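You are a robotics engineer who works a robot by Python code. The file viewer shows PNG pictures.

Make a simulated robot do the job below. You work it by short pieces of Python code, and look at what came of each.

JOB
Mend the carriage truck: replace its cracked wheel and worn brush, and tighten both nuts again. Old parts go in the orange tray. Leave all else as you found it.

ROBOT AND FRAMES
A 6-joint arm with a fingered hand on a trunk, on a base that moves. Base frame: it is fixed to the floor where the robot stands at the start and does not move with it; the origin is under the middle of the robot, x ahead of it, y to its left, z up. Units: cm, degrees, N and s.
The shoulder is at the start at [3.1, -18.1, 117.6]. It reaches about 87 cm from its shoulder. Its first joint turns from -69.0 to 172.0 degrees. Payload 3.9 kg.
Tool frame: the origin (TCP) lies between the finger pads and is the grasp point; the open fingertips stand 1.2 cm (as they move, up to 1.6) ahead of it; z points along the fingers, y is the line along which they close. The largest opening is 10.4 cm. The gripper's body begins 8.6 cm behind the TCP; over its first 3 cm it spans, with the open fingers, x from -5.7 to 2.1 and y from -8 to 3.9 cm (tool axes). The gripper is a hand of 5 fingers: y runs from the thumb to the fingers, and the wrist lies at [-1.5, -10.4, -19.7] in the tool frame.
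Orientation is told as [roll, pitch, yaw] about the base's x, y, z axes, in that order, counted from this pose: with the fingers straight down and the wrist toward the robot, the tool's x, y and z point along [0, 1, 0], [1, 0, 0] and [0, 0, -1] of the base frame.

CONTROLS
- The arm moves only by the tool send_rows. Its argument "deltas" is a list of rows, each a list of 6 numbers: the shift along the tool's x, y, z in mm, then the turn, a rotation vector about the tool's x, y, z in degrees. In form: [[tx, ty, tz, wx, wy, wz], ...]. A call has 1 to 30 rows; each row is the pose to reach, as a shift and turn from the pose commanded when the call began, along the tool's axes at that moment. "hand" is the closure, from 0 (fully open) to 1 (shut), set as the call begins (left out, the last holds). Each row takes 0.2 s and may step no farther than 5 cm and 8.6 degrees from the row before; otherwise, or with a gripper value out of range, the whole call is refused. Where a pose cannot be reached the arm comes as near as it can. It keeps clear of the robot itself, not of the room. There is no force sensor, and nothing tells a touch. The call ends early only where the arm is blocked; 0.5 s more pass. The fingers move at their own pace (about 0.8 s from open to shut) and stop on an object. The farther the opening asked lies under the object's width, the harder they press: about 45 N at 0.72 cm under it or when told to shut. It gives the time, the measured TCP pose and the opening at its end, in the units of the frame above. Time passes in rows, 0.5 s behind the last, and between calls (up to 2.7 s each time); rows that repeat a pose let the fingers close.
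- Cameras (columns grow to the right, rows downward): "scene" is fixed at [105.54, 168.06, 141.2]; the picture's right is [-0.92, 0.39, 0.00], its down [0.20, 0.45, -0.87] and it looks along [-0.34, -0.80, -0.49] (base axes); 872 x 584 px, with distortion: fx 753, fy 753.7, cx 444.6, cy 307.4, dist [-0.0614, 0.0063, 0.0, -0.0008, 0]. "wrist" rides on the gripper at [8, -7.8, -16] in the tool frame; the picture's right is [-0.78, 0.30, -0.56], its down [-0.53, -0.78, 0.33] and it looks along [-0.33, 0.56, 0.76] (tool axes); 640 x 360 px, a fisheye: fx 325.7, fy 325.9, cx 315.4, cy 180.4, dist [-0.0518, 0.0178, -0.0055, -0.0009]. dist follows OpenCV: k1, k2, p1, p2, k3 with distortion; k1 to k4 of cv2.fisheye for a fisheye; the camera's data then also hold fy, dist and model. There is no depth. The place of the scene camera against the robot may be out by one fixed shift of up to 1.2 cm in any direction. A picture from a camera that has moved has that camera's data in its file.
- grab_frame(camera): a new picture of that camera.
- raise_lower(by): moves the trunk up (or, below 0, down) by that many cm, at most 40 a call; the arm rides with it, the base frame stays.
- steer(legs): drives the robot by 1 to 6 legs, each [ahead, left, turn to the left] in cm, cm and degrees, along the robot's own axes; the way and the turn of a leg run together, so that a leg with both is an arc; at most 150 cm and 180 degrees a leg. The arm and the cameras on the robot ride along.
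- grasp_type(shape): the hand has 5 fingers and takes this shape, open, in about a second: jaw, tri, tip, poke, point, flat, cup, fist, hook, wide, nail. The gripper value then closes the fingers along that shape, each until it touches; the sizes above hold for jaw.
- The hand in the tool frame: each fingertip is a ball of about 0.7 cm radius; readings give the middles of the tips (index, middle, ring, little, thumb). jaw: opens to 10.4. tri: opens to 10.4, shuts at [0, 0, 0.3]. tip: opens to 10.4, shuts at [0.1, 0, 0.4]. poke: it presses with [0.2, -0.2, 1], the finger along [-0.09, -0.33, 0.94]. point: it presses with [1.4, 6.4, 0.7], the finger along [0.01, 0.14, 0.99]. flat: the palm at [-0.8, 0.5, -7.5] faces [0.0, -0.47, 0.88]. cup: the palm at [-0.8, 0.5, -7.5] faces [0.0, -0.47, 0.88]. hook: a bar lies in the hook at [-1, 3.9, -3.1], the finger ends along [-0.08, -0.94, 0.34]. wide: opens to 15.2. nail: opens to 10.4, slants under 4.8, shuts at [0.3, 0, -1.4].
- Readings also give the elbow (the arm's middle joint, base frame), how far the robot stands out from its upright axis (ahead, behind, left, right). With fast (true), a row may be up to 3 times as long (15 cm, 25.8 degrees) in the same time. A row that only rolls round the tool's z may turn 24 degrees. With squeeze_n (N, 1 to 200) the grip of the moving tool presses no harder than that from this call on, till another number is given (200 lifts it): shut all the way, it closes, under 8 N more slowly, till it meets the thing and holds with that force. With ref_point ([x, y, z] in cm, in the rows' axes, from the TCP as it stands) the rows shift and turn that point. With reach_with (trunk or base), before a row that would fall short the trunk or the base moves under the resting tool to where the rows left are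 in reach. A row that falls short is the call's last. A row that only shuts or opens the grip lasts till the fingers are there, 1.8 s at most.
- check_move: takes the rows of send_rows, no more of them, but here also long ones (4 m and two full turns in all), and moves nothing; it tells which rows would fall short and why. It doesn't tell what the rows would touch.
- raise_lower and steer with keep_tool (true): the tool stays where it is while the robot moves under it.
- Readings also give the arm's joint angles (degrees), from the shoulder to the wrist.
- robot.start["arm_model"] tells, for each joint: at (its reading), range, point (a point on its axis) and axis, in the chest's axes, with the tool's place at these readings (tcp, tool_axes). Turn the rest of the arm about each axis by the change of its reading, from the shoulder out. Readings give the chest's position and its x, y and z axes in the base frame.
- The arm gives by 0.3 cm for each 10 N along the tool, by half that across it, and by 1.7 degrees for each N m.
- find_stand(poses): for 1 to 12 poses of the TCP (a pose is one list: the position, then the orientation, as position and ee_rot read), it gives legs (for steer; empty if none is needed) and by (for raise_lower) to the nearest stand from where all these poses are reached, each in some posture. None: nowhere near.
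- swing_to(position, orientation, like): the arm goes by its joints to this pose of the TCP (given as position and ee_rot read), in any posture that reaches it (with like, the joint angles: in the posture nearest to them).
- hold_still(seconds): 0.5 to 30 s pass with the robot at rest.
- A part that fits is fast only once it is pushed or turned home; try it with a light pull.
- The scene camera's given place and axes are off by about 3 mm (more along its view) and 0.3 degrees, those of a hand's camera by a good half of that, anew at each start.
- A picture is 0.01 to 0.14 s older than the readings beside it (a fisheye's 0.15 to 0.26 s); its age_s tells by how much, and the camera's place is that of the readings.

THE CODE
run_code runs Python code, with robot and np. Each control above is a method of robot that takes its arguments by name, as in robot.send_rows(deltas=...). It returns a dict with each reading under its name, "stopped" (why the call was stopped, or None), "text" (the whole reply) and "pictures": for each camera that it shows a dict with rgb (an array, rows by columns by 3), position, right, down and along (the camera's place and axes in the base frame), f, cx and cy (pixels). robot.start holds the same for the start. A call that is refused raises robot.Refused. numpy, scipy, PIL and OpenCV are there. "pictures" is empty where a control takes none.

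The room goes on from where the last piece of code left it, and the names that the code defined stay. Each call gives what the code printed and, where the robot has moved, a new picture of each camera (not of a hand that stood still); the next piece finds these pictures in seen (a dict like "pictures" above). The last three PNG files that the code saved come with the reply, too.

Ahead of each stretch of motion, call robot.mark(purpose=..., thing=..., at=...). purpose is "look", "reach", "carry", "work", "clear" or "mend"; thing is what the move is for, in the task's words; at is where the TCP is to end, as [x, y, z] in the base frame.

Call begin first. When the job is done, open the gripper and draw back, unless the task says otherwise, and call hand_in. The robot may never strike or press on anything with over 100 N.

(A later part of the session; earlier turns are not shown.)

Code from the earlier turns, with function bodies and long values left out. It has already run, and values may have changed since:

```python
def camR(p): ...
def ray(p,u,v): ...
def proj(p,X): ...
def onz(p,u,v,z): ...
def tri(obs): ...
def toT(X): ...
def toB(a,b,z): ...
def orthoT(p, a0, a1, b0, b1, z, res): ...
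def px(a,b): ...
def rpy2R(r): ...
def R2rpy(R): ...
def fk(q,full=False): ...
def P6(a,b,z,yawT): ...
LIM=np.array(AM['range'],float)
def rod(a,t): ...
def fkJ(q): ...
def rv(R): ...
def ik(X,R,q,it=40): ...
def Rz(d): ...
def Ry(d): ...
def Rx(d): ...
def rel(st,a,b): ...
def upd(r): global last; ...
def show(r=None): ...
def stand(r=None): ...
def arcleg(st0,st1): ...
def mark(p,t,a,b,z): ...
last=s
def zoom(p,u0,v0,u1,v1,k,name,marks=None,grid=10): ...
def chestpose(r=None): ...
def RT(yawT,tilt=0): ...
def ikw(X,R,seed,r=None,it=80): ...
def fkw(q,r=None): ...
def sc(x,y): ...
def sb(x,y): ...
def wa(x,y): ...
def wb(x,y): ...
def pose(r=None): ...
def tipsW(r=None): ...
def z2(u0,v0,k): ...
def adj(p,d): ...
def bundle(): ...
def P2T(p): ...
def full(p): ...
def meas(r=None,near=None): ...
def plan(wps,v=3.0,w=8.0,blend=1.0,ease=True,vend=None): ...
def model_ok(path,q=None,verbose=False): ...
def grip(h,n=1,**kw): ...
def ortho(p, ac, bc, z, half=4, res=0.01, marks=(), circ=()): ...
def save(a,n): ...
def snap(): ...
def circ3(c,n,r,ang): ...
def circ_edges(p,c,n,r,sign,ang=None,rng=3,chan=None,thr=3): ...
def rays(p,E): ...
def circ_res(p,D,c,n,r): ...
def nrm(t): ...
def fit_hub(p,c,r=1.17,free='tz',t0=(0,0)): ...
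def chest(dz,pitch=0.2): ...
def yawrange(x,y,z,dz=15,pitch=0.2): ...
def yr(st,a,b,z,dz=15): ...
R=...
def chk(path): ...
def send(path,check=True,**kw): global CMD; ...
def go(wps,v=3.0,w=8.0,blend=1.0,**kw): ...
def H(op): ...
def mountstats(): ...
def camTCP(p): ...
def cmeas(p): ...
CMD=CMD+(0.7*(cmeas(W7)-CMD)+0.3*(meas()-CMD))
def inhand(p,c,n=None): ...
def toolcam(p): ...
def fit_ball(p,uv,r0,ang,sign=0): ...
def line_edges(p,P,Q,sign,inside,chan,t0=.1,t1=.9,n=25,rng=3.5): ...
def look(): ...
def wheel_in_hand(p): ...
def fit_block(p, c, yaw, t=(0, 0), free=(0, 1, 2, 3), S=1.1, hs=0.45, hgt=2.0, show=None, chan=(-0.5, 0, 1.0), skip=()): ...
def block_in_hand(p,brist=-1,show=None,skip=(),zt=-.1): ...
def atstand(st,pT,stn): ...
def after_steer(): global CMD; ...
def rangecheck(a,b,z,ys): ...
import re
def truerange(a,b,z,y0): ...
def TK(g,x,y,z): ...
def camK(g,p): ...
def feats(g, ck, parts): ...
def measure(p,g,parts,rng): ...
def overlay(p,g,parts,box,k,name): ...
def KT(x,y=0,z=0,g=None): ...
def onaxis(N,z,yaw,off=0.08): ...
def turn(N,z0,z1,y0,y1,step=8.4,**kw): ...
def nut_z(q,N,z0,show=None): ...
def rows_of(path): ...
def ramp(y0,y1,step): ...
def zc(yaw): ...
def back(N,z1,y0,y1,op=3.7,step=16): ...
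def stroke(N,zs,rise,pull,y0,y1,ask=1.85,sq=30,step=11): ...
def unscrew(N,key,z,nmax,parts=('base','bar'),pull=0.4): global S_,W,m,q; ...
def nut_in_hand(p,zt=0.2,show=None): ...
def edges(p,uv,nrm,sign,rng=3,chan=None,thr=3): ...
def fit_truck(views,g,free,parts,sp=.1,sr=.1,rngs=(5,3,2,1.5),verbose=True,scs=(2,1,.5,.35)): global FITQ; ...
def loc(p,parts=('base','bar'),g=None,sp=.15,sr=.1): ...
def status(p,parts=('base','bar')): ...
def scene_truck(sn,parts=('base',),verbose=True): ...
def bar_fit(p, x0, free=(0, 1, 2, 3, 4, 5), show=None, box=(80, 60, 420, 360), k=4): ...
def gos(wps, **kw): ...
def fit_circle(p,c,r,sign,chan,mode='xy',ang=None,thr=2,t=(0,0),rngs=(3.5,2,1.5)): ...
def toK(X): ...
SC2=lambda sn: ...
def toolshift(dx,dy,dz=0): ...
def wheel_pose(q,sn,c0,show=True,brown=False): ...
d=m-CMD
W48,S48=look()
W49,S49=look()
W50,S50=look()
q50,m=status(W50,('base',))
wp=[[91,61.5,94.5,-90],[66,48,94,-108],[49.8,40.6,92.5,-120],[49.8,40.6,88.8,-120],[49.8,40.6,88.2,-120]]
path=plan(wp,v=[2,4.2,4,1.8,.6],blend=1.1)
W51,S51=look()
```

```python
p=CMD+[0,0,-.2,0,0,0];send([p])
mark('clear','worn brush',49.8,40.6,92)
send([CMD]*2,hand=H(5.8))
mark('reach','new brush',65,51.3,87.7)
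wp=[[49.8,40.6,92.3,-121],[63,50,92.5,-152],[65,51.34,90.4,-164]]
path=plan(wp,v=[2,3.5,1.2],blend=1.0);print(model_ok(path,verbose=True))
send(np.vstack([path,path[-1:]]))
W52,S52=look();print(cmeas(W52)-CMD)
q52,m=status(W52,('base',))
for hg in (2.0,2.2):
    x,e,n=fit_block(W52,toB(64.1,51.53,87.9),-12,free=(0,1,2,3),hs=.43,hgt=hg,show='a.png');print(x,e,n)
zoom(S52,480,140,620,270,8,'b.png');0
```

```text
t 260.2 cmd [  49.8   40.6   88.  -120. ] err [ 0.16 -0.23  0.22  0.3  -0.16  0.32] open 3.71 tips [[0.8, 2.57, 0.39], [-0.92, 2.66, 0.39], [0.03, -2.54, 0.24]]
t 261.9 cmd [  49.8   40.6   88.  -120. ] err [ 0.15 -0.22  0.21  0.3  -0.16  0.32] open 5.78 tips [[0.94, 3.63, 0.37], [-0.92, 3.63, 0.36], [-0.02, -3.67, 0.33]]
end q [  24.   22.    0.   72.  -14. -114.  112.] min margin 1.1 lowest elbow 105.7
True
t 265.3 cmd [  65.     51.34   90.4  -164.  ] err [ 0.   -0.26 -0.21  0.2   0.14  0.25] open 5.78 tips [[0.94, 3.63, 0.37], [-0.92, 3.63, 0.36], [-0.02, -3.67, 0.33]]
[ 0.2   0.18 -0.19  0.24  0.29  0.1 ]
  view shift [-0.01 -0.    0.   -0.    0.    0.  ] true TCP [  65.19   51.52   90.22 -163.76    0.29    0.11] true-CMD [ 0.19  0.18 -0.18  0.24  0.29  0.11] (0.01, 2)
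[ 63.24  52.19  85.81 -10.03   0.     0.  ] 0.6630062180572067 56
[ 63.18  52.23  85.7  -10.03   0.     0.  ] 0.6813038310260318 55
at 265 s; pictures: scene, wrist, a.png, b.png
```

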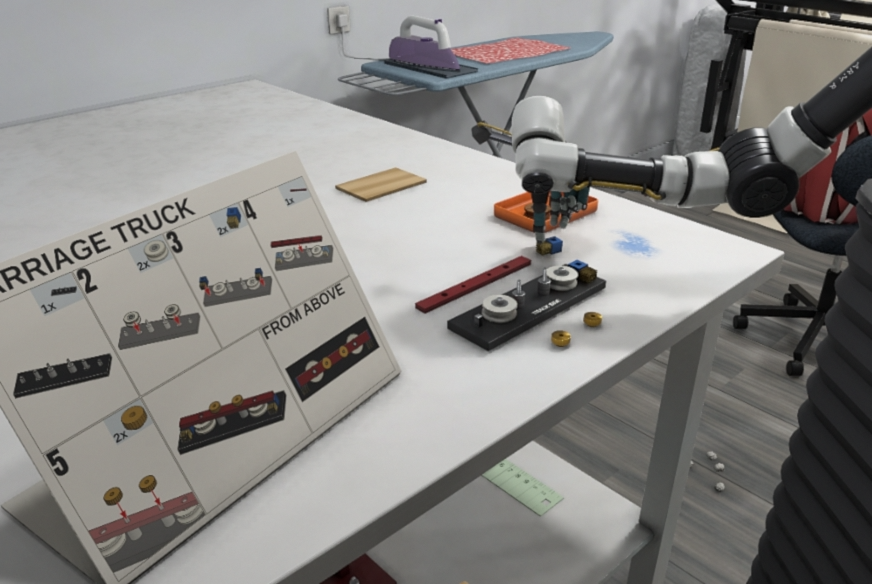

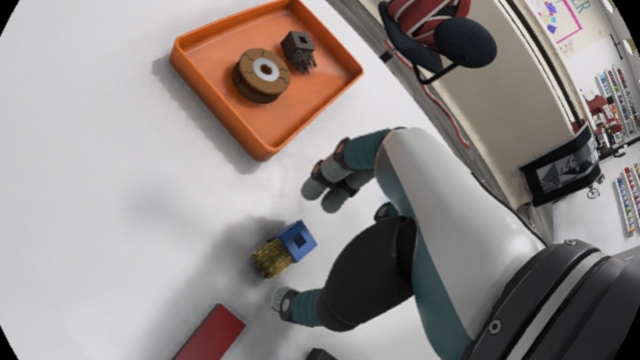

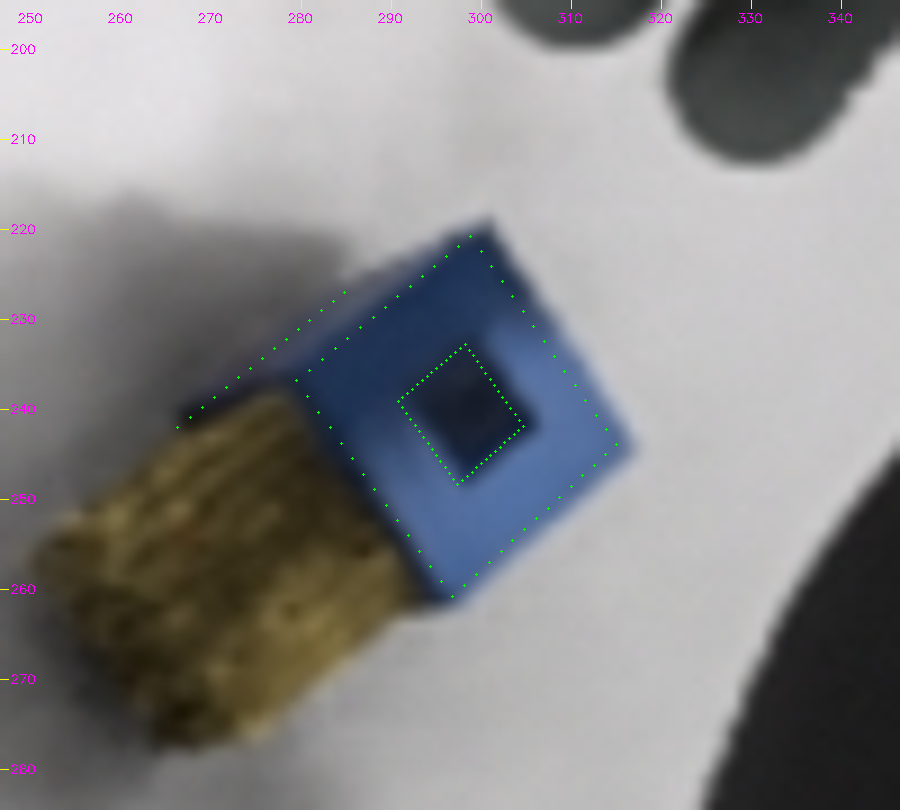

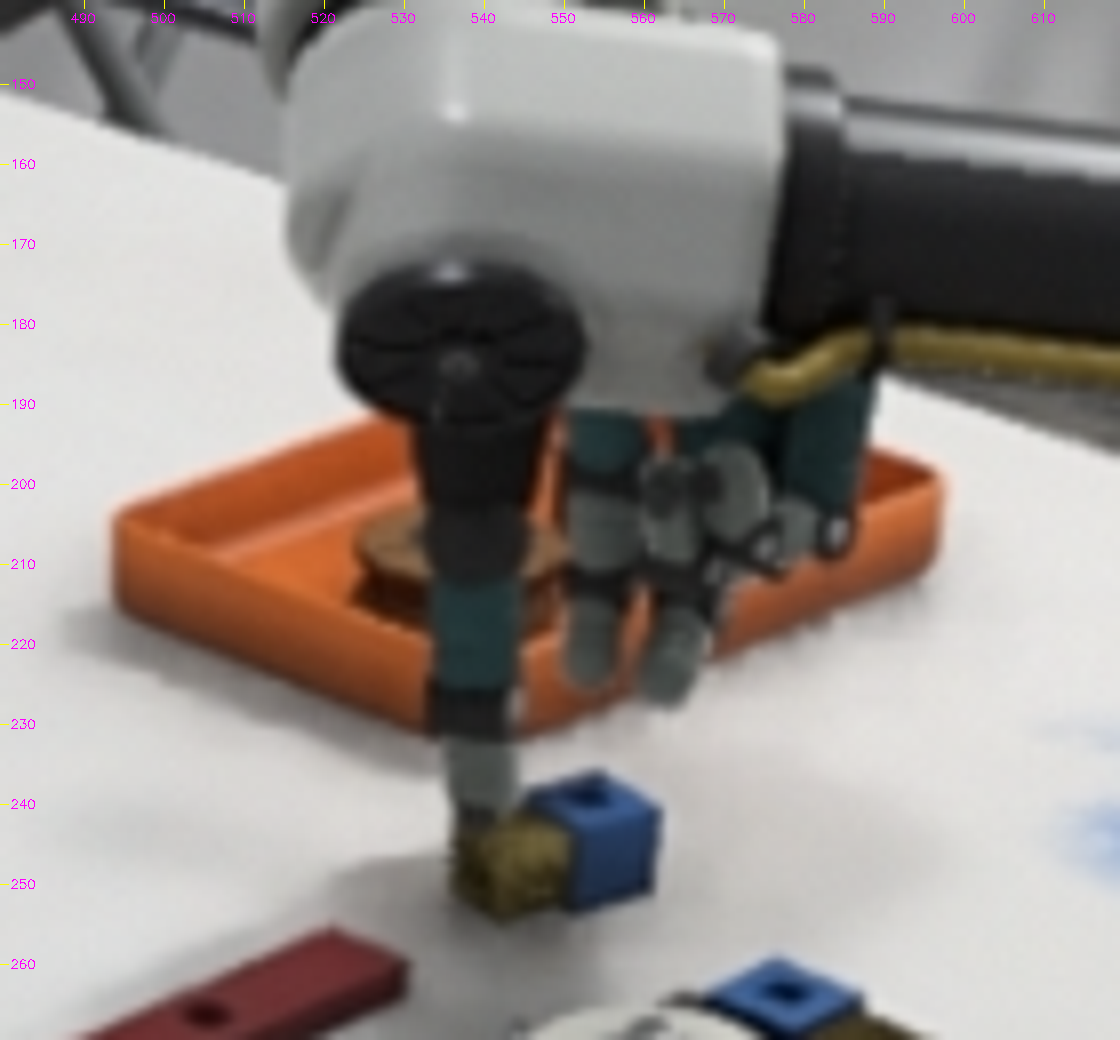

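```python
X,er=tri([(W52,299.0,240.6),(SC2(S52),553.4,238.9)]);print(toT(X),er,inhand(W52,X))
for uv in [(301.2,219),(317.4,244.3),(296.5,262.3),(279.5,237),(299,240.6)]: print(toT(onz(W52,*uv,87.85)),inhand(W52,onz(W52,*uv,87.85)))
x,e,n=fit_block(W52,toB(64.15,51.5,87.85),-12,free=(0,1,3),hs=.43,chan=(-1,0,1),show='a.png',skip=('b0','b1','b2','b3'));print(x,e,n)
x,e,n=fit_block(SC2(S52),toB(64.15,51.5,87.85),-12,free=(0,1,2),hs=.43,hgt=2.1,chan=(-1,0,1),show='b.png');print(x,e,n)
```

```text
[64.34 51.63 87.83] [array([ 0.1, -0. ]), array([-0.1, -0. ])] [-0.34  0.79  2.38]
[63.04 50.81 87.85] [0.09 2.27 2.36]
[63.51 52.85 87.85] [-1.74  1.25  2.37]
[65.66 52.39 87.85] [-0.7  -0.69  2.37]
[65.23 50.42 87.85] [1.07 0.28 2.36]
[64.36 51.62 87.85] [-0.32  0.77  2.37]
[ 64.36  51.57  87.85 -11.25   0.     0.  ] 0.3878272095761922 58
[ 58.3   46.78  84.22 -12.     0.     0.  ] 0.6643418323779601 55
at 265 s; pictures: a.png, b.png
```

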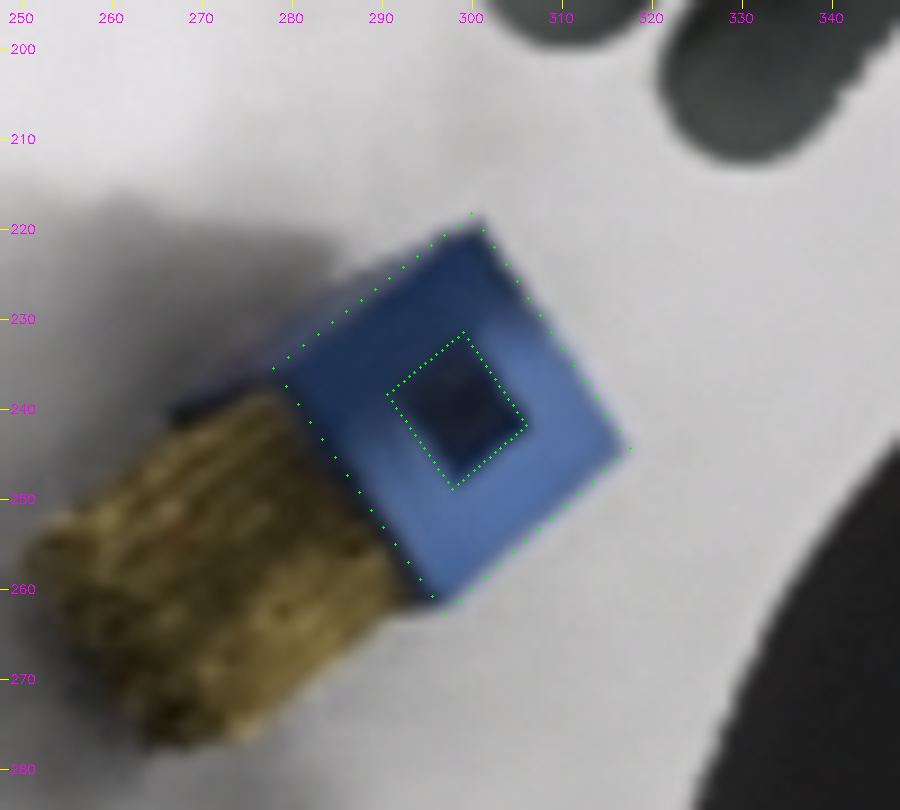

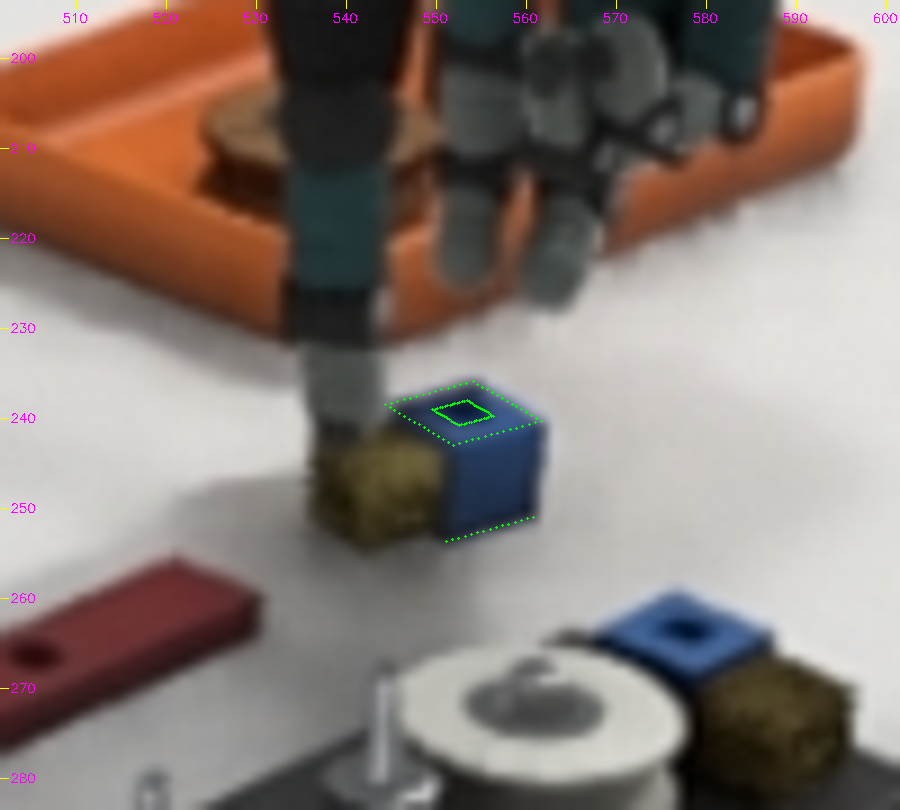

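```python
xy=[65.09,51.23]
path=[xy+[90.1,-166],xy+[89.5,-170.5],xy+[88.9,-175],xy+[88.35,-180],xy+[87.95,-185],xy+[87.8,-188],xy+[87.8,-189],xy+[87.8,-189]]
send(path)
W53,S53=look();print(cmeas(W53)-CMD)
def blk(p,c0,yaw,show=None,free=(0,1,3)):
    x,e,n=fit_block(p,c0,yaw,free=free,hs=.43,chan=(-1,0,1),show=show,skip=('b0','b1','b2','b3'));m=cmeas(p)
    print('  block',x,round(e,2),n,'in hand',inhand(p,toB(*x[:3])),'yaw rel %.1f'%((x[3]-m[3])%360));return x
x=blk(W53,toB(64.3,51.55,87.85),-11.5,'a.png')
zoom(W53,230,160,390,320,6,'b.png');0
```

```text
t 267.3 cmd [  65.09   51.23   87.8  -189.  ] err [ 0.03 -0.31 -0.06 -0.    0.13  0.18] open 5.78 tips [[0.94, 3.63, 0.37], [-0.92, 3.63, 0.36], [-0.02, -3.67, 0.33]]
[ 0.32 -0.12 -0.12 -0.1   0.22  0.18]
  block [ 64.46  51.43  87.85 -13.75   0.     0.  ] 0.41 56 in hand [-0.17  0.99 -0.16] yaw rel 175.4
at 267 s; pictures: scene, wrist, a.png, b.png
```

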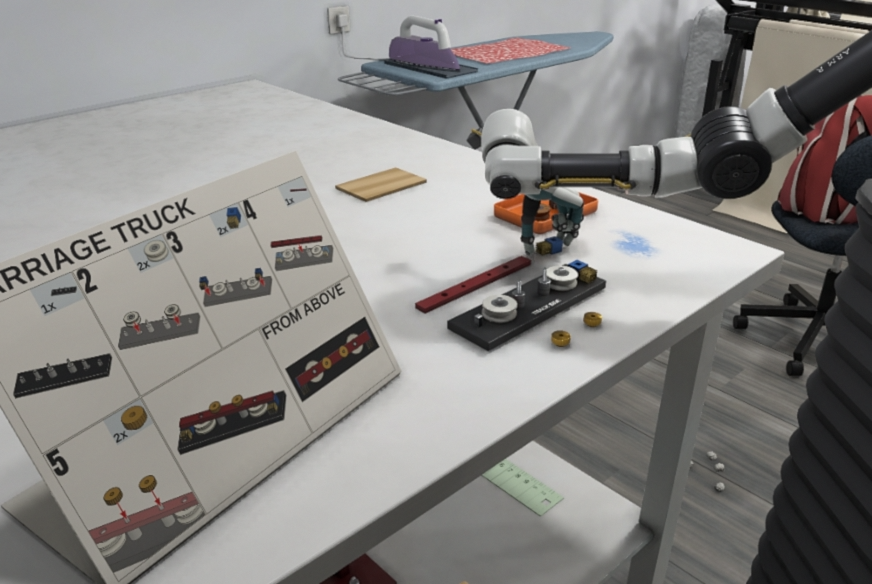

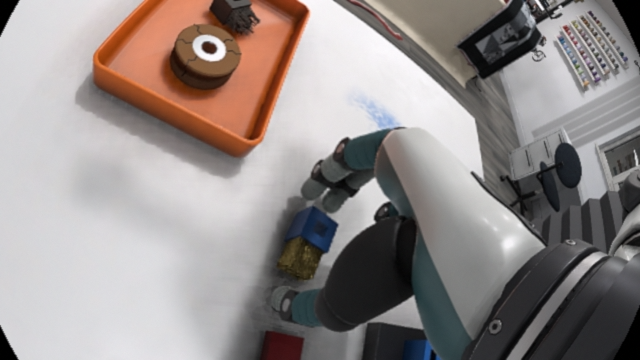

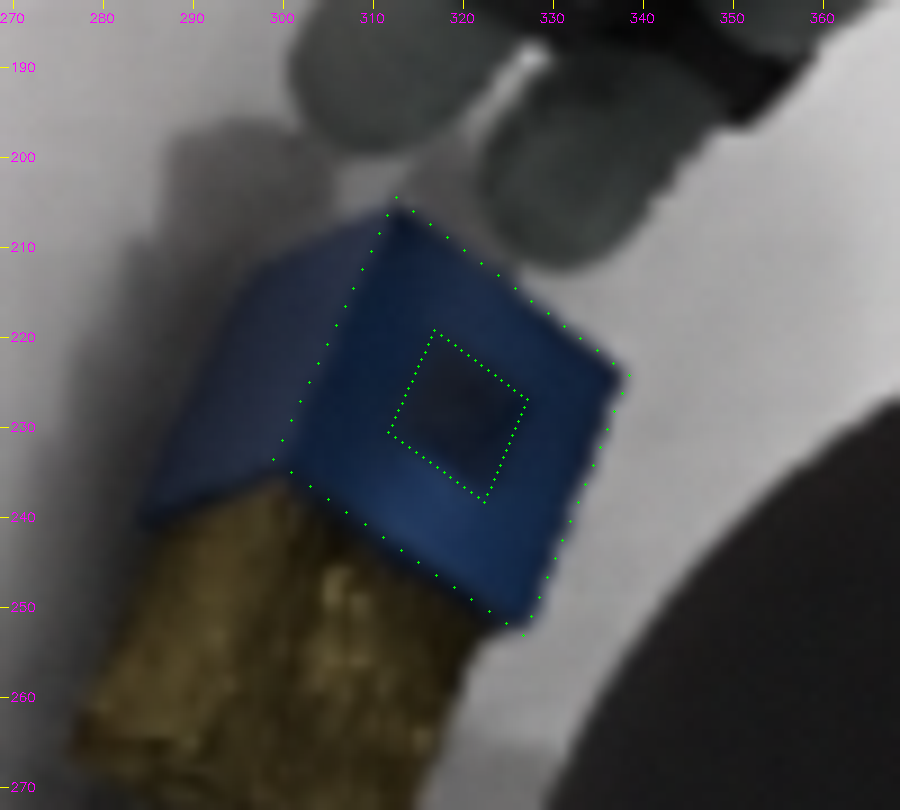

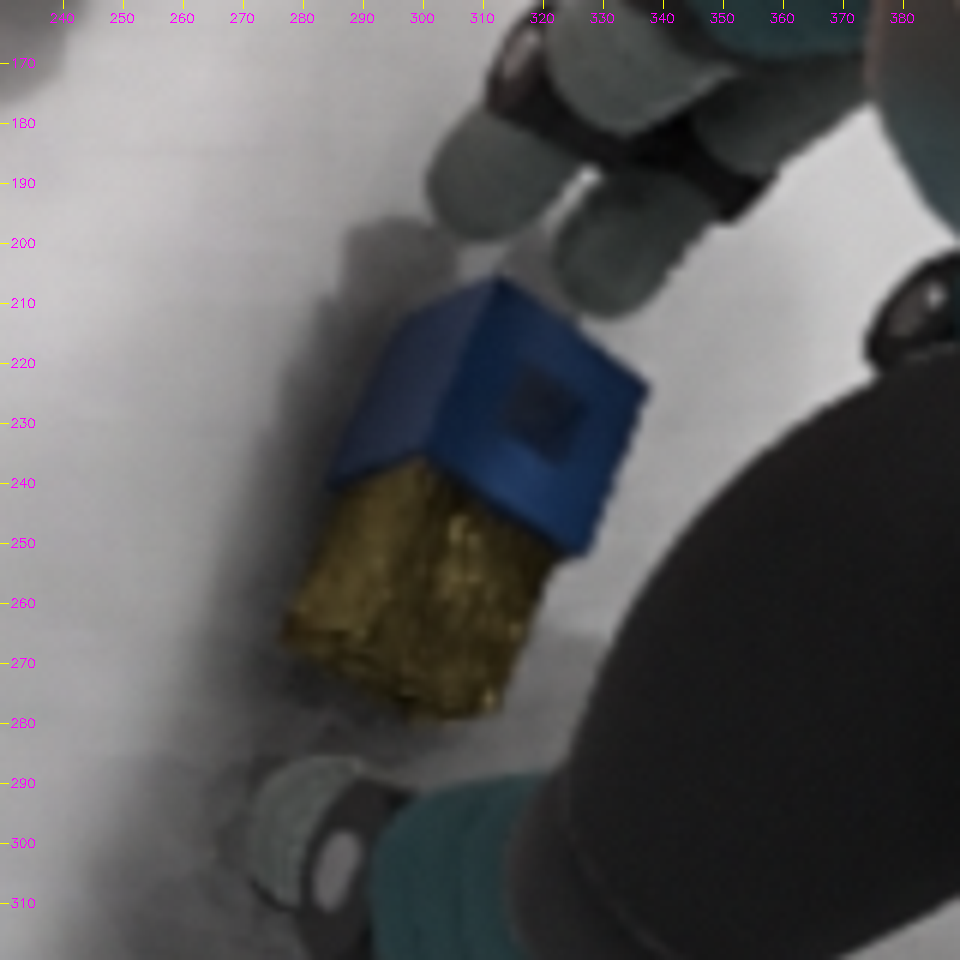

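```python
p=CMD+toolshift(-.2,0.02);send([p])
grip(H(3.5),squeeze_n=16)
W54,S54=look();x=blk(W54,toB(64.4,51.5,87.85),-11)
mark('carry','new brush',92.6,63.05,89.05)
xy=list(CMD[:2])
send([xy+[87.95,-187],xy+[88.3,-182],xy+[88.9,-175],xy+[89.7,-168],xy+[90.2,-164],xy+[90.2,-164]])
W55,S55=look();m=cmeas(W55);X,R=camTCP(W55);x=blk(W55,X+R@np.array([0,.97,-.18]),m[3]+180,'a.png')
zoom(W55,230,160,390,320,6,'b.png');0
```

```text
time_s: 267.6
position: [44.39, 69.75, 87.76]
ee_rot: [-0.1, -0.2, -169.5]
opening: 5.78
shape: tri
fingertips: [[0.94, 3.63, 0.37], [-0.92, 3.63, 0.36], [-2.54, -0.71, -5.54], [-3.57, -0.84, -6.22], [-0.02, -3.67, 0.33]]
joint angles: [34.5, 21.2, 0.0, 51.4, -8.1, -115.7, 134.7]
elbow: [31.5, 93.94, 109.4]
out of reach, approached as far as the arm can: row 1 (row 1: joint 5 at its end (1 is at the shoulder); short by 0.4 cm and 0.0 degrees)
joints allow a turn about the tool's z of: [0.0, -250.0]
trunk travel left (down, up): [-43.0, 2.7]
robot x, y, heading: [19.68, 128.96, -16.4]
stands out: [55.1, 29.2, 28.4, 53.9]
chest position: [16.79, 129.1, 132.88]
chest axes: [[0.96, -0.2799, -0.0036], [0.2799, 0.96, 0.0031], [0.0026, -0.004, 1.0]]
Traceback (most recent call last):
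  File "code84", line 2, in <module>
    p=CMD+toolshift(-.2,0.02);send([p])
                              ~~~~^^^^^
  File "code25", line 13, in send
    print(r['text']); CMD=meas(); raise RuntimeError('stopped')
                                  ^^^^^^^^^^^^^^^^^^^^^^^^^^^^^
RuntimeError: stopped
at 268 s; pictures: scene, wrist
```

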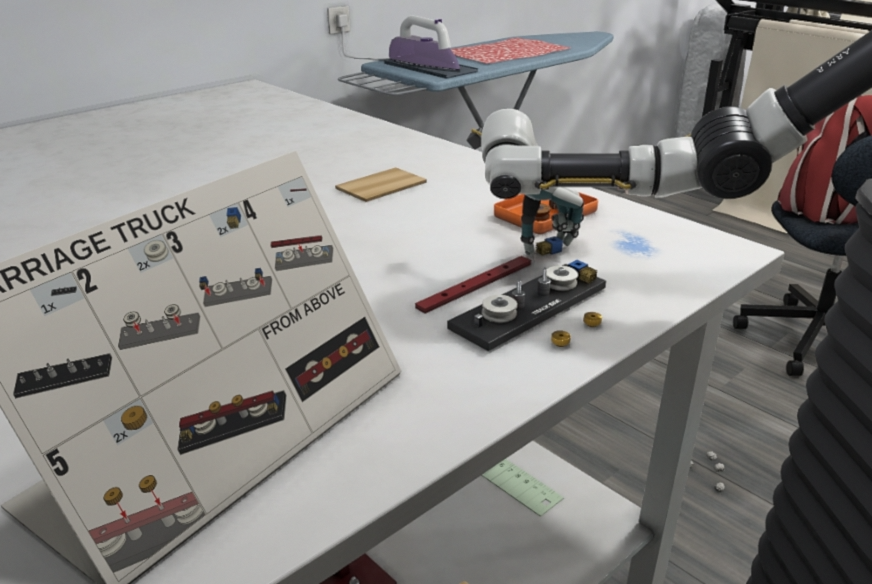

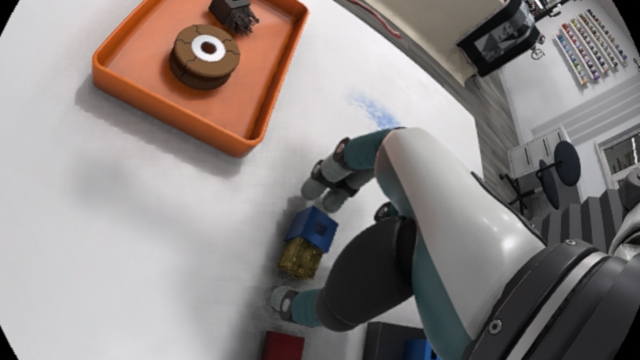

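```python
W53b=robot.grab_frame(camera='wrist')['pictures']['wrist'];x=blk(W53b,toB(64.4,51.5,87.85),-11)
CMD=full([65.1,50.98,87.8,-189,0,-.2]);print(meas()-CMD)
LIM[5]=[-130,130]
for l in ((0,0),(1.5,0),(-1.5,0),(0,1.5),(0,-1.5)):
    print(l,ikw(*P2T(CMD+[0,0.25,0,0,l[0],l[1]]),last['joint angles'])[0].round(1))
LIM[5]=[-115,115]
```

```text
block [ 64.45  51.47  87.85 -13.43   0.     0.  ] 0.45 55 in hand [-0.19  1.01 -0.14] yaw rel 175.6
[ 0.03 -0.05 -0.04 -0.    0.13  0.38]
(0, 0) [  33.9   21.4    0.    52.    -7.4 -115.4  135. ]
(1.5, 0) [  35.    21.5    0.    50.1   -7.  -115.5  134.1]
(-1.5, 0) [  32.7   21.2    0.    54.    -7.9 -115.3  135.9]
(0, 1.5) [  34.8   20.8    0.    50.    -9.3 -115.2  134.9]
(0, -1.5) [  32.9   22.     0.    54.1   -5.5 -115.6  135.1]
at 268 s; pictures: none, as the robot has not moved
```

```python
print(CMD, meas())
w,s=look()
from PIL import Image
Image.fromarray(w['rgb']).resize((1280,720)).save('w.png')
Image.fromarray(s['rgb']).save('s.png')
```

```text
[  65.1    50.98   87.8  -189.      0.     -0.2 ] [  65.13   50.93   87.76 -189.      0.13    0.18]
at 268 s; pictures: w.png, s.png
```

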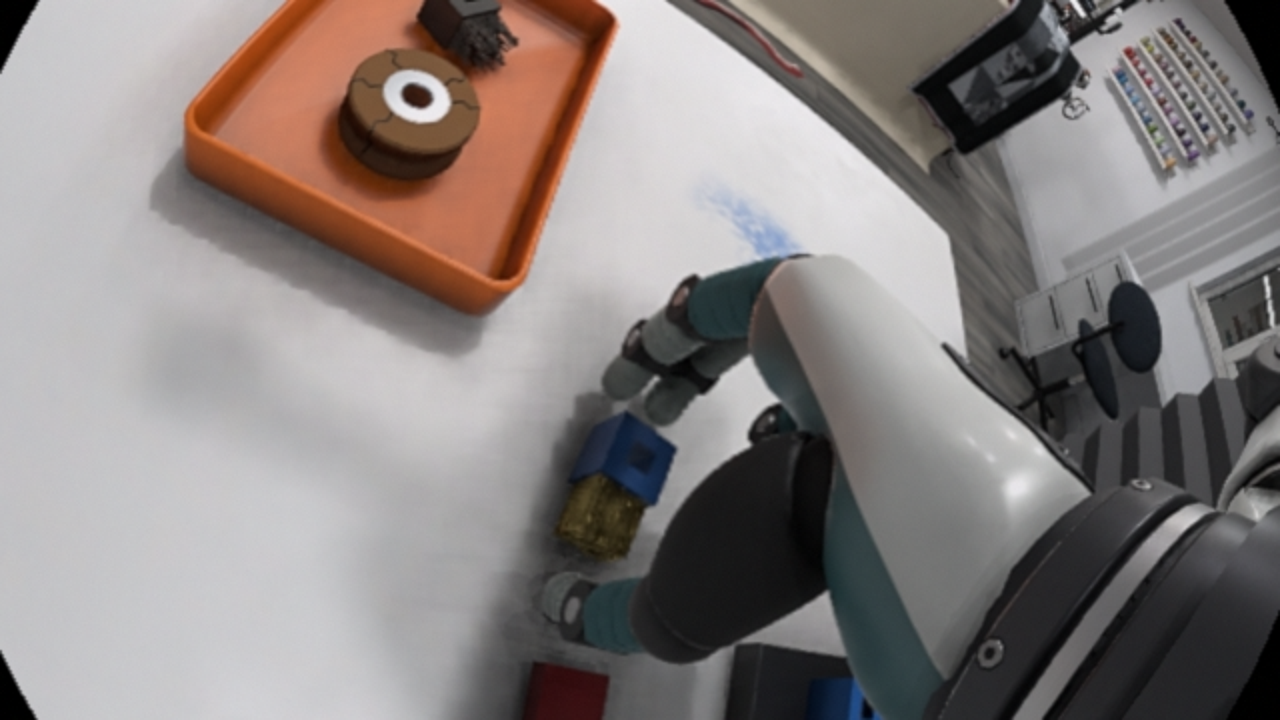

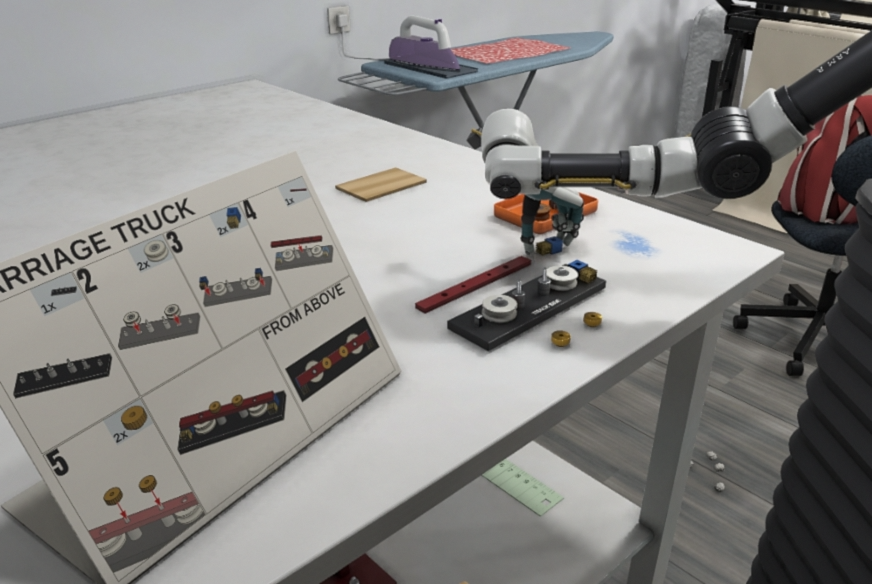

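```python
print(last['fingertips'])
mark('reach','new brush',65.1,50.98,87.8)
r=grip(H(3.5),n=2,squeeze_n=16)
w,s=look()
x=blk(w,[64.4,51.5,87.85],-12,show='b.png')
zoom(w,240,160,380,320,6,'w.png')
```

```text
[[0.94, 3.63, 0.37], [-0.92, 3.63, 0.36], [-2.54, -0.71, -5.54], [-3.57, -0.84, -6.22], [-0.02, -3.67, 0.33]]
t 269.4 cmd [  65.1    50.98   87.8  -189.  ] err [ 0.02 -0.05 -0.04 -0.    0.13  0.38] open 3.41 tips [[0.89, 2.03, 0.34], [-0.89, 2.73, 0.36], [0.12, -2.4, 0.29]]
Traceback (most recent call last):
  File "code87", line 5, in <module>
    x=blk(w,[64.4,51.5,87.85],-12,show='b.png')
  File "code83", line 7, in blk
    x,e,n=fit_block(p,c0,yaw,free=free,hs=.43,chan=(-1,0,1),show=show,skip=('b0','b1','b2','b3'));m=cmeas(p)
          ~~~~~~~~~^^^^^^^^^^^^^^^^^^^^^^^^^^^^^^^^^^^^^^^^^^^^^^^^^^^^^^^^^^^^^^^^^^^^^^^^^^^^^^
  File "code33", line 23, in fit_block
    o=least_squares(f,x[list(free)],loss='soft_l1',f_scale=.3);x[list(free)]=o.x
  File "code33", line 22, in f
    return np.concatenate(r)
           ~~~~~~~~~~~~~~^^^
ValueError: need at least one array to concatenate
at 269 s; pictures: scene, wrist
```

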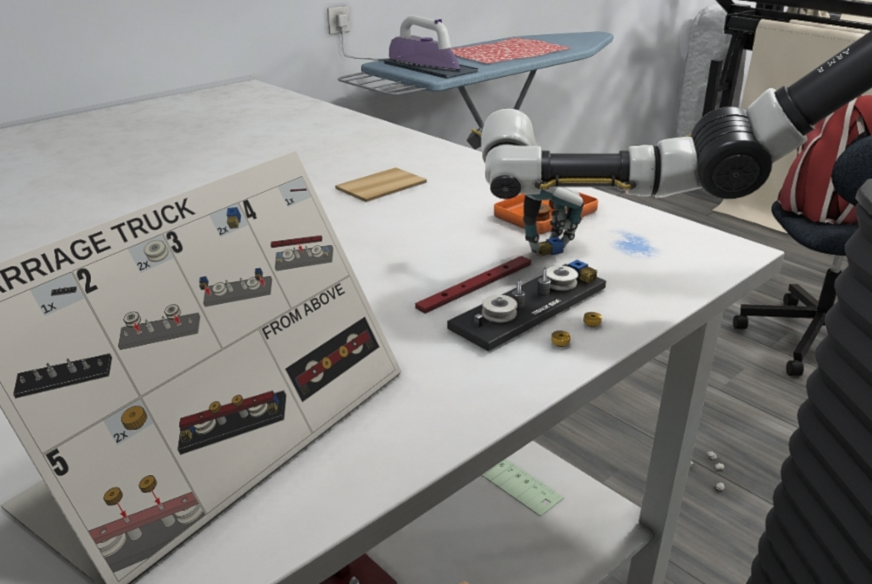

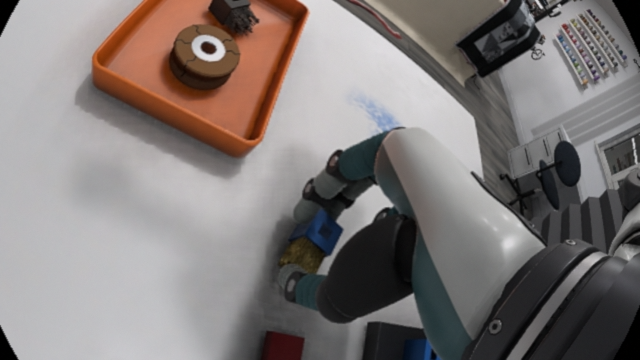

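```python
w,s=look()
zoom(w,250,170,380,310,7,'w.png')
zoom(s,500,200,600,280,9,'s.png')
print(last['fingertips'],last['opening'])
```

```text
[[0.89, 2.03, 0.34], [-0.89, 2.73, 0.36], [-2.5, -0.68, -6.18], [-3.6, -0.79, -6.89], [0.12, -2.4, 0.29]] 3.41
at 269 s; pictures: w.png, s.png
```

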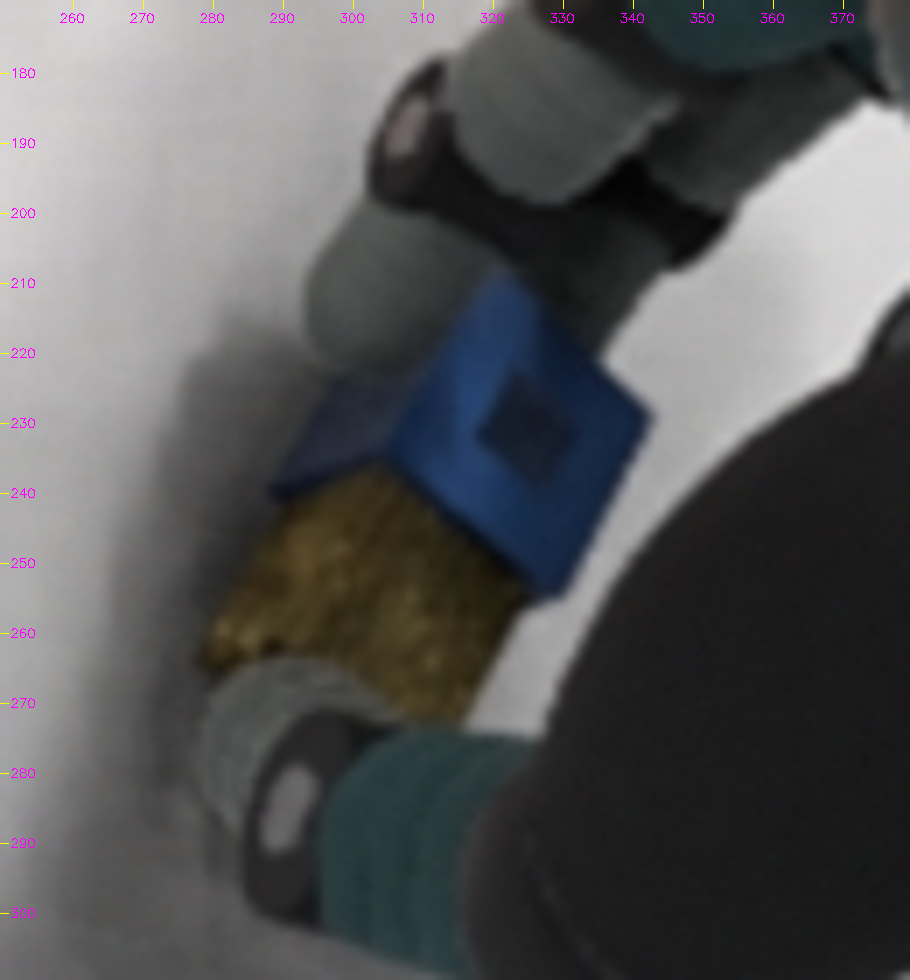

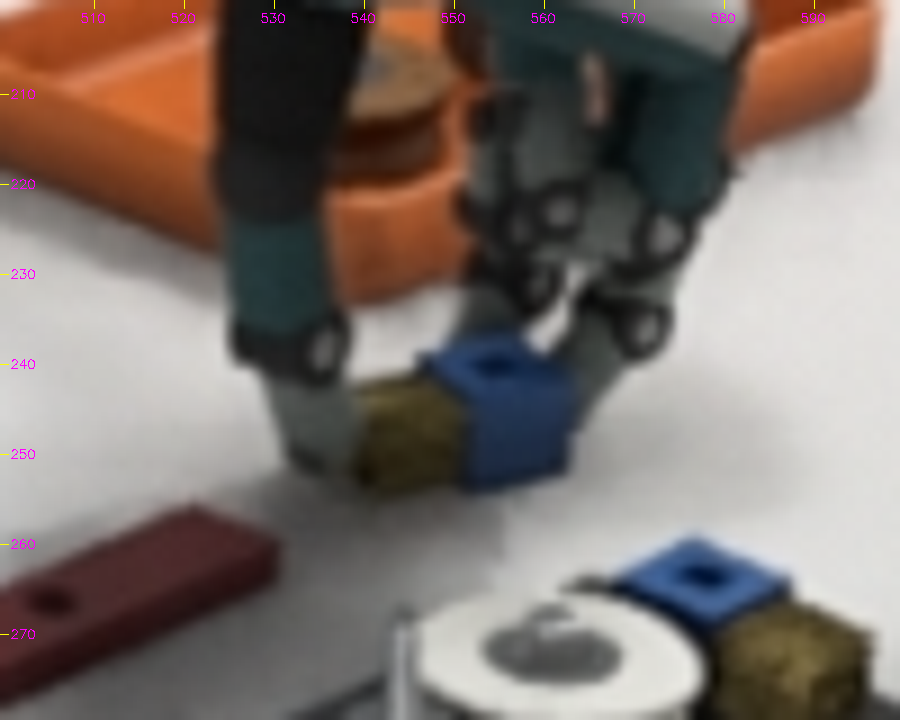

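```python
C=[(321,208),(343,229),(329,255),(305,234)]
for z in (87.85,88.0,88.2):
    P=np.array([toT(onz(w,u,v,z)) for u,v in C]);print(z,P.round(2).tolist(),[round(np.linalg.norm(P[i]-P[(i+1)%4]),2) for i in range(4)],[inhand(w,toB(*p)).round(2).tolist() for p in P])
S=SC2(s)
X,e=tri([(w,325,231),(S,554.5,240.2)]);print(toT(X),e,inhand(w,X))
```

```text
87.85 [[63.1, 51.29, 87.85], [63.83, 53.2, 87.85], [65.85, 52.45, 87.85], [65.14, 50.53, 87.85]] [np.float64(2.04), np.float64(2.15), np.float64(2.05), np.float64(2.18)] [[0.2, 2.31, -0.14], [-1.8, 1.89, -0.14], [-1.38, -0.22, -0.15], [0.63, 0.17, -0.16]]
88.0 [[63.18, 51.2, 88.0], [63.91, 53.09, 88.0], [65.91, 52.35, 88.0], [65.21, 50.45, 88.0]] [np.float64(2.03), np.float64(2.13), np.float64(2.03), np.float64(2.16)] [[0.28, 2.22, -0.3], [-1.7, 1.8, -0.29], [-1.29, -0.29, -0.3], [0.7, 0.1, -0.31]]
88.2 [[63.29, 51.08, 88.2], [64.01, 52.95, 88.2], [65.98, 52.21, 88.2], [65.29, 50.34, 88.2]] [np.float64(2.0), np.float64(2.1), np.float64(2.0), np.float64(2.13)] [[0.38, 2.09, -0.5], [-1.58, 1.68, -0.49], [-1.17, -0.39, -0.5], [0.8, -0.0, -0.51]]
[64.4  51.95 87.73] [array([-0., -0.]), array([ 0. , -0.1])] [-0.65  1.13 -0.02]
at 269 s; pictures: none, as the robot has not moved
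```

```python
mark('carry','new brush',92.6,63.0,89.1)
r=gos([[65.1,50.98,88.7,-179,0,-0.2],[65.3,51.0,91.0,-160,0,-0.2]],v=[0.6,1.2],w=6,blend=0.8)
w,s=look()
zoom(w,250,170,380,310,7,'w.png')
S=SC2(s);u,v=proj(S,toB(*CMD[:3]))[0].astype(int)
zoom(s,u-50,v-40,u+50,v+40,9,'s.png')
```

```text
t 271.5 cmd [  65.3   51.    91.  -160. ] err [ 0.22  0.   -0.18 -0.    0.09  0.55] open 3.37 tips [[0.87, 2.27, 0.4], [-0.75, 2.48, 0.44], [0.05, -2.74, 0.25]]
at 272 s; pictures: scene, wrist, w.png, s.png
```

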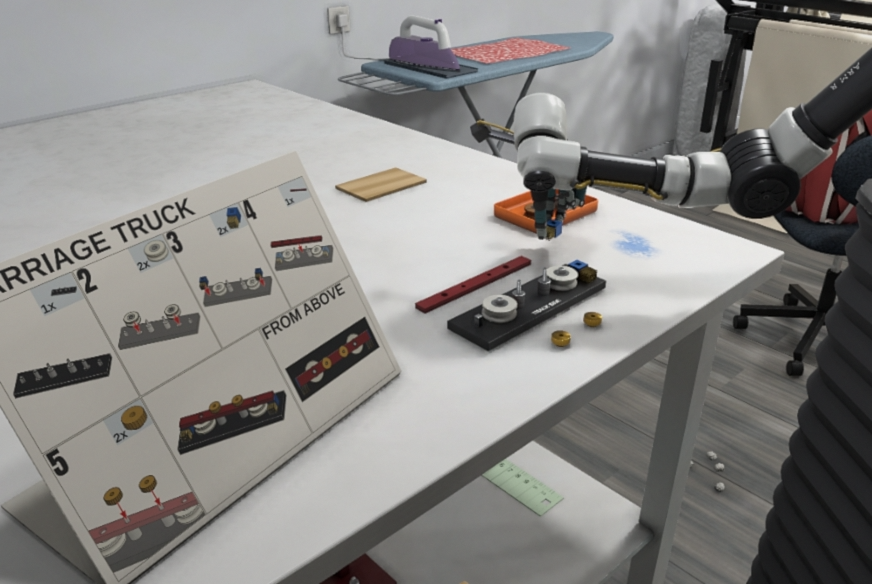

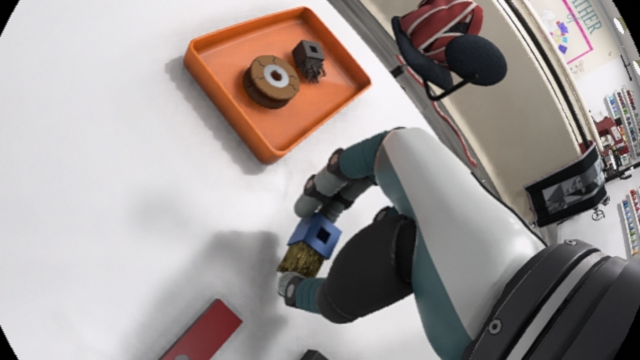

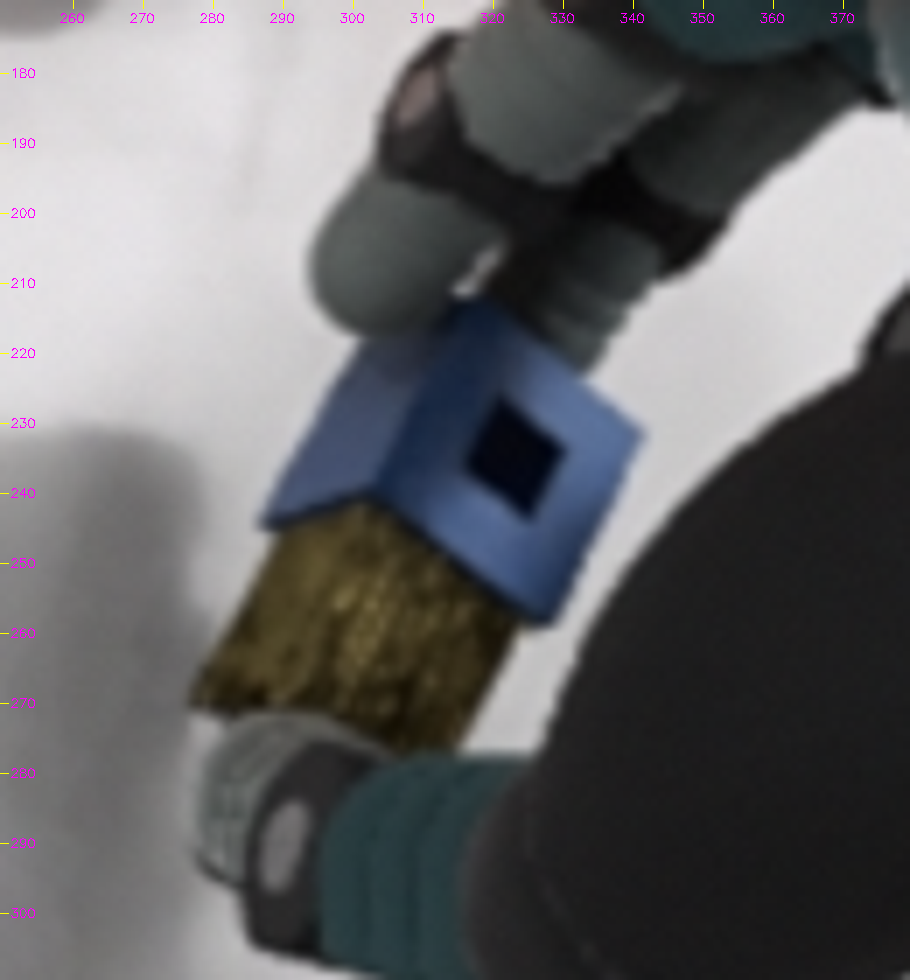

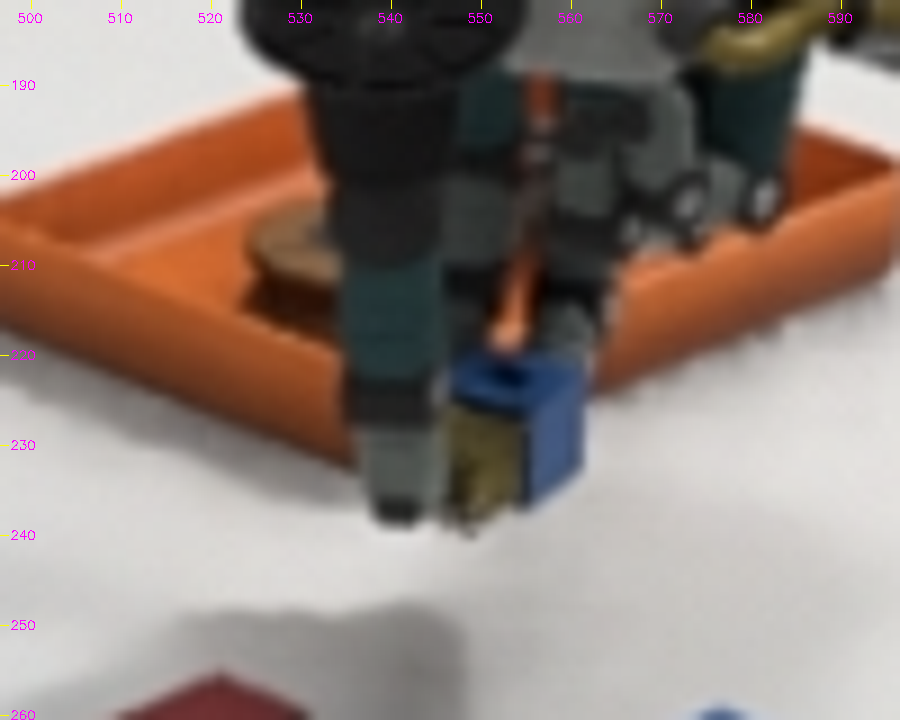

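```python
X,e=tri([(w,323,235),(S,553,222.5)]);print(toT(X),e,inhand(w,X))
m=cmeas(w);print(m)
C=[(318,211),(341.5,231.5),(328,259),(303,240)]
for dz in (0.0,0.15,0.3):
    z=m[2]+dz
    P=np.array([toT(onz(w,u,v,z)) for u,v in C]);Q=np.array([inhand(w,toB(*p)) for p in P]);print(dz,[round(np.linalg.norm(P[i]-P[(i+1)%4]),2) for i in range(4)],Q.round(2).tolist(),Q.mean(0))
x,e,n=fit_block(w,toB(*toT(X)[:2],m[2]+0.1),m[3]+180-8,free=(0,1,3),hs=.43,chan=(-1,0,1),show='b.png',skip=('b0','b1','b2','b3'));print(x,e,n,inhand(w,toB(*x[:3])),x[3]-m[3]-180)
```

```text
[64.57 51.51 90.86] [array([-0.4,  0.1]), array([ 0.1, -0.2])] [-0.56  0.77 -0.07]
[  65.49   51.25   90.78 -160.03    0.07    0.27]
0.0 [np.float64(2.12), np.float64(2.21), np.float64(2.05), np.float64(2.28)] [[0.25, 2.1, 0.01], [-1.84, 1.76, 0.01], [-1.49, -0.42, 0.0], [0.54, -0.16, -0.0]] [-0.63  0.82  0.01]
0.15 [np.float64(2.1), np.float64(2.19), np.float64(2.03), np.float64(2.26)] [[0.33, 2.01, -0.14], [-1.75, 1.67, -0.14], [-1.4, -0.49, -0.15], [0.62, -0.23, -0.15]] [-0.55  0.74 -0.15]
0.3 [np.float64(2.08), np.float64(2.17), np.float64(2.01), np.float64(2.23)] [[0.4, 1.91, -0.29], [-1.65, 1.58, -0.29], [-1.31, -0.56, -0.3], [0.69, -0.3, -0.3]] [-0.47  0.66 -0.3 ]
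[64.57 51.5  90.88 11.51  0.    0.  ] 0.4342277988960801 57 [-0.55  0.78 -0.1 ] -8.45984497356767
at 272 s; pictures: b.png
```

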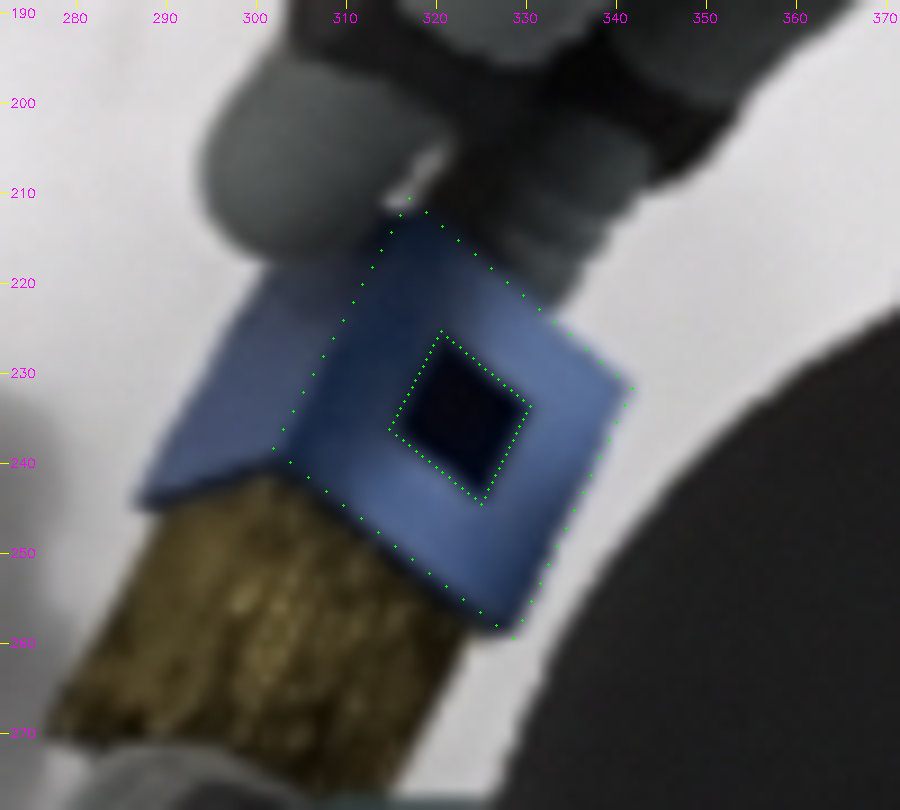

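```python
PEG=np.array(KT(10.8,0))[:2];print(PEG)
def tcp_for(c,h,yaw):
    y=np.radians(yaw);return np.array(c[:2])-(h[0]*np.array([-np.sin(y),np.cos(y)])+h[1]*np.array([np.cos(y),np.sin(y)]))
T=tcp_for(PEG,(-0.55,0.78),-80.85);print(T)
mark('carry','new brush',T[0],T[1],89.1)
r=gos([[67,51.8,93.8,-142,0,-0.2],[90.5,61.9,94.0,-84,0,-0.2],[T[0]-0.05,T[1]-0.03,93.3,-80.85,0,-0.2],[T[0]-0.05,T[1]-0.03,91.6,-80.85,0,-0.2]],v=[2,3,2,1],w=7,blend=1.0)
w,s=look()
zoom(w,240,170,380,320,6,'w.png')
S=SC2(s);u,v=proj(S,toB(*CMD[:3]))[0].astype(int)
zoom(s,u-50,v-30,u+50,v+50,9,'s.png')
q,m=status(w,('base',))
```

```text
[92.6  62.14]
[93.02 63.  ]
t 275.3 cmd [ 92.97  62.97  91.6  -80.85] err [ 0.11 -0.09 -0.36  0.05 -0.11  0.28] open 3.53 tips [[0.87, 2.27, 0.4], [-0.75, 2.48, 0.44], [0.05, -2.74, 0.25]]
  view shift [ 0.05 -0.03 -0.01 -0.   -0.01  0.01] true TCP [ 93.08  62.93  91.25 -80.81  -0.05   0.07] true-CMD [ 0.12 -0.04 -0.35  0.04 -0.05  0.27] (0.01, 32)
at 275 s; pictures: scene, wrist, w.png, s.png
```

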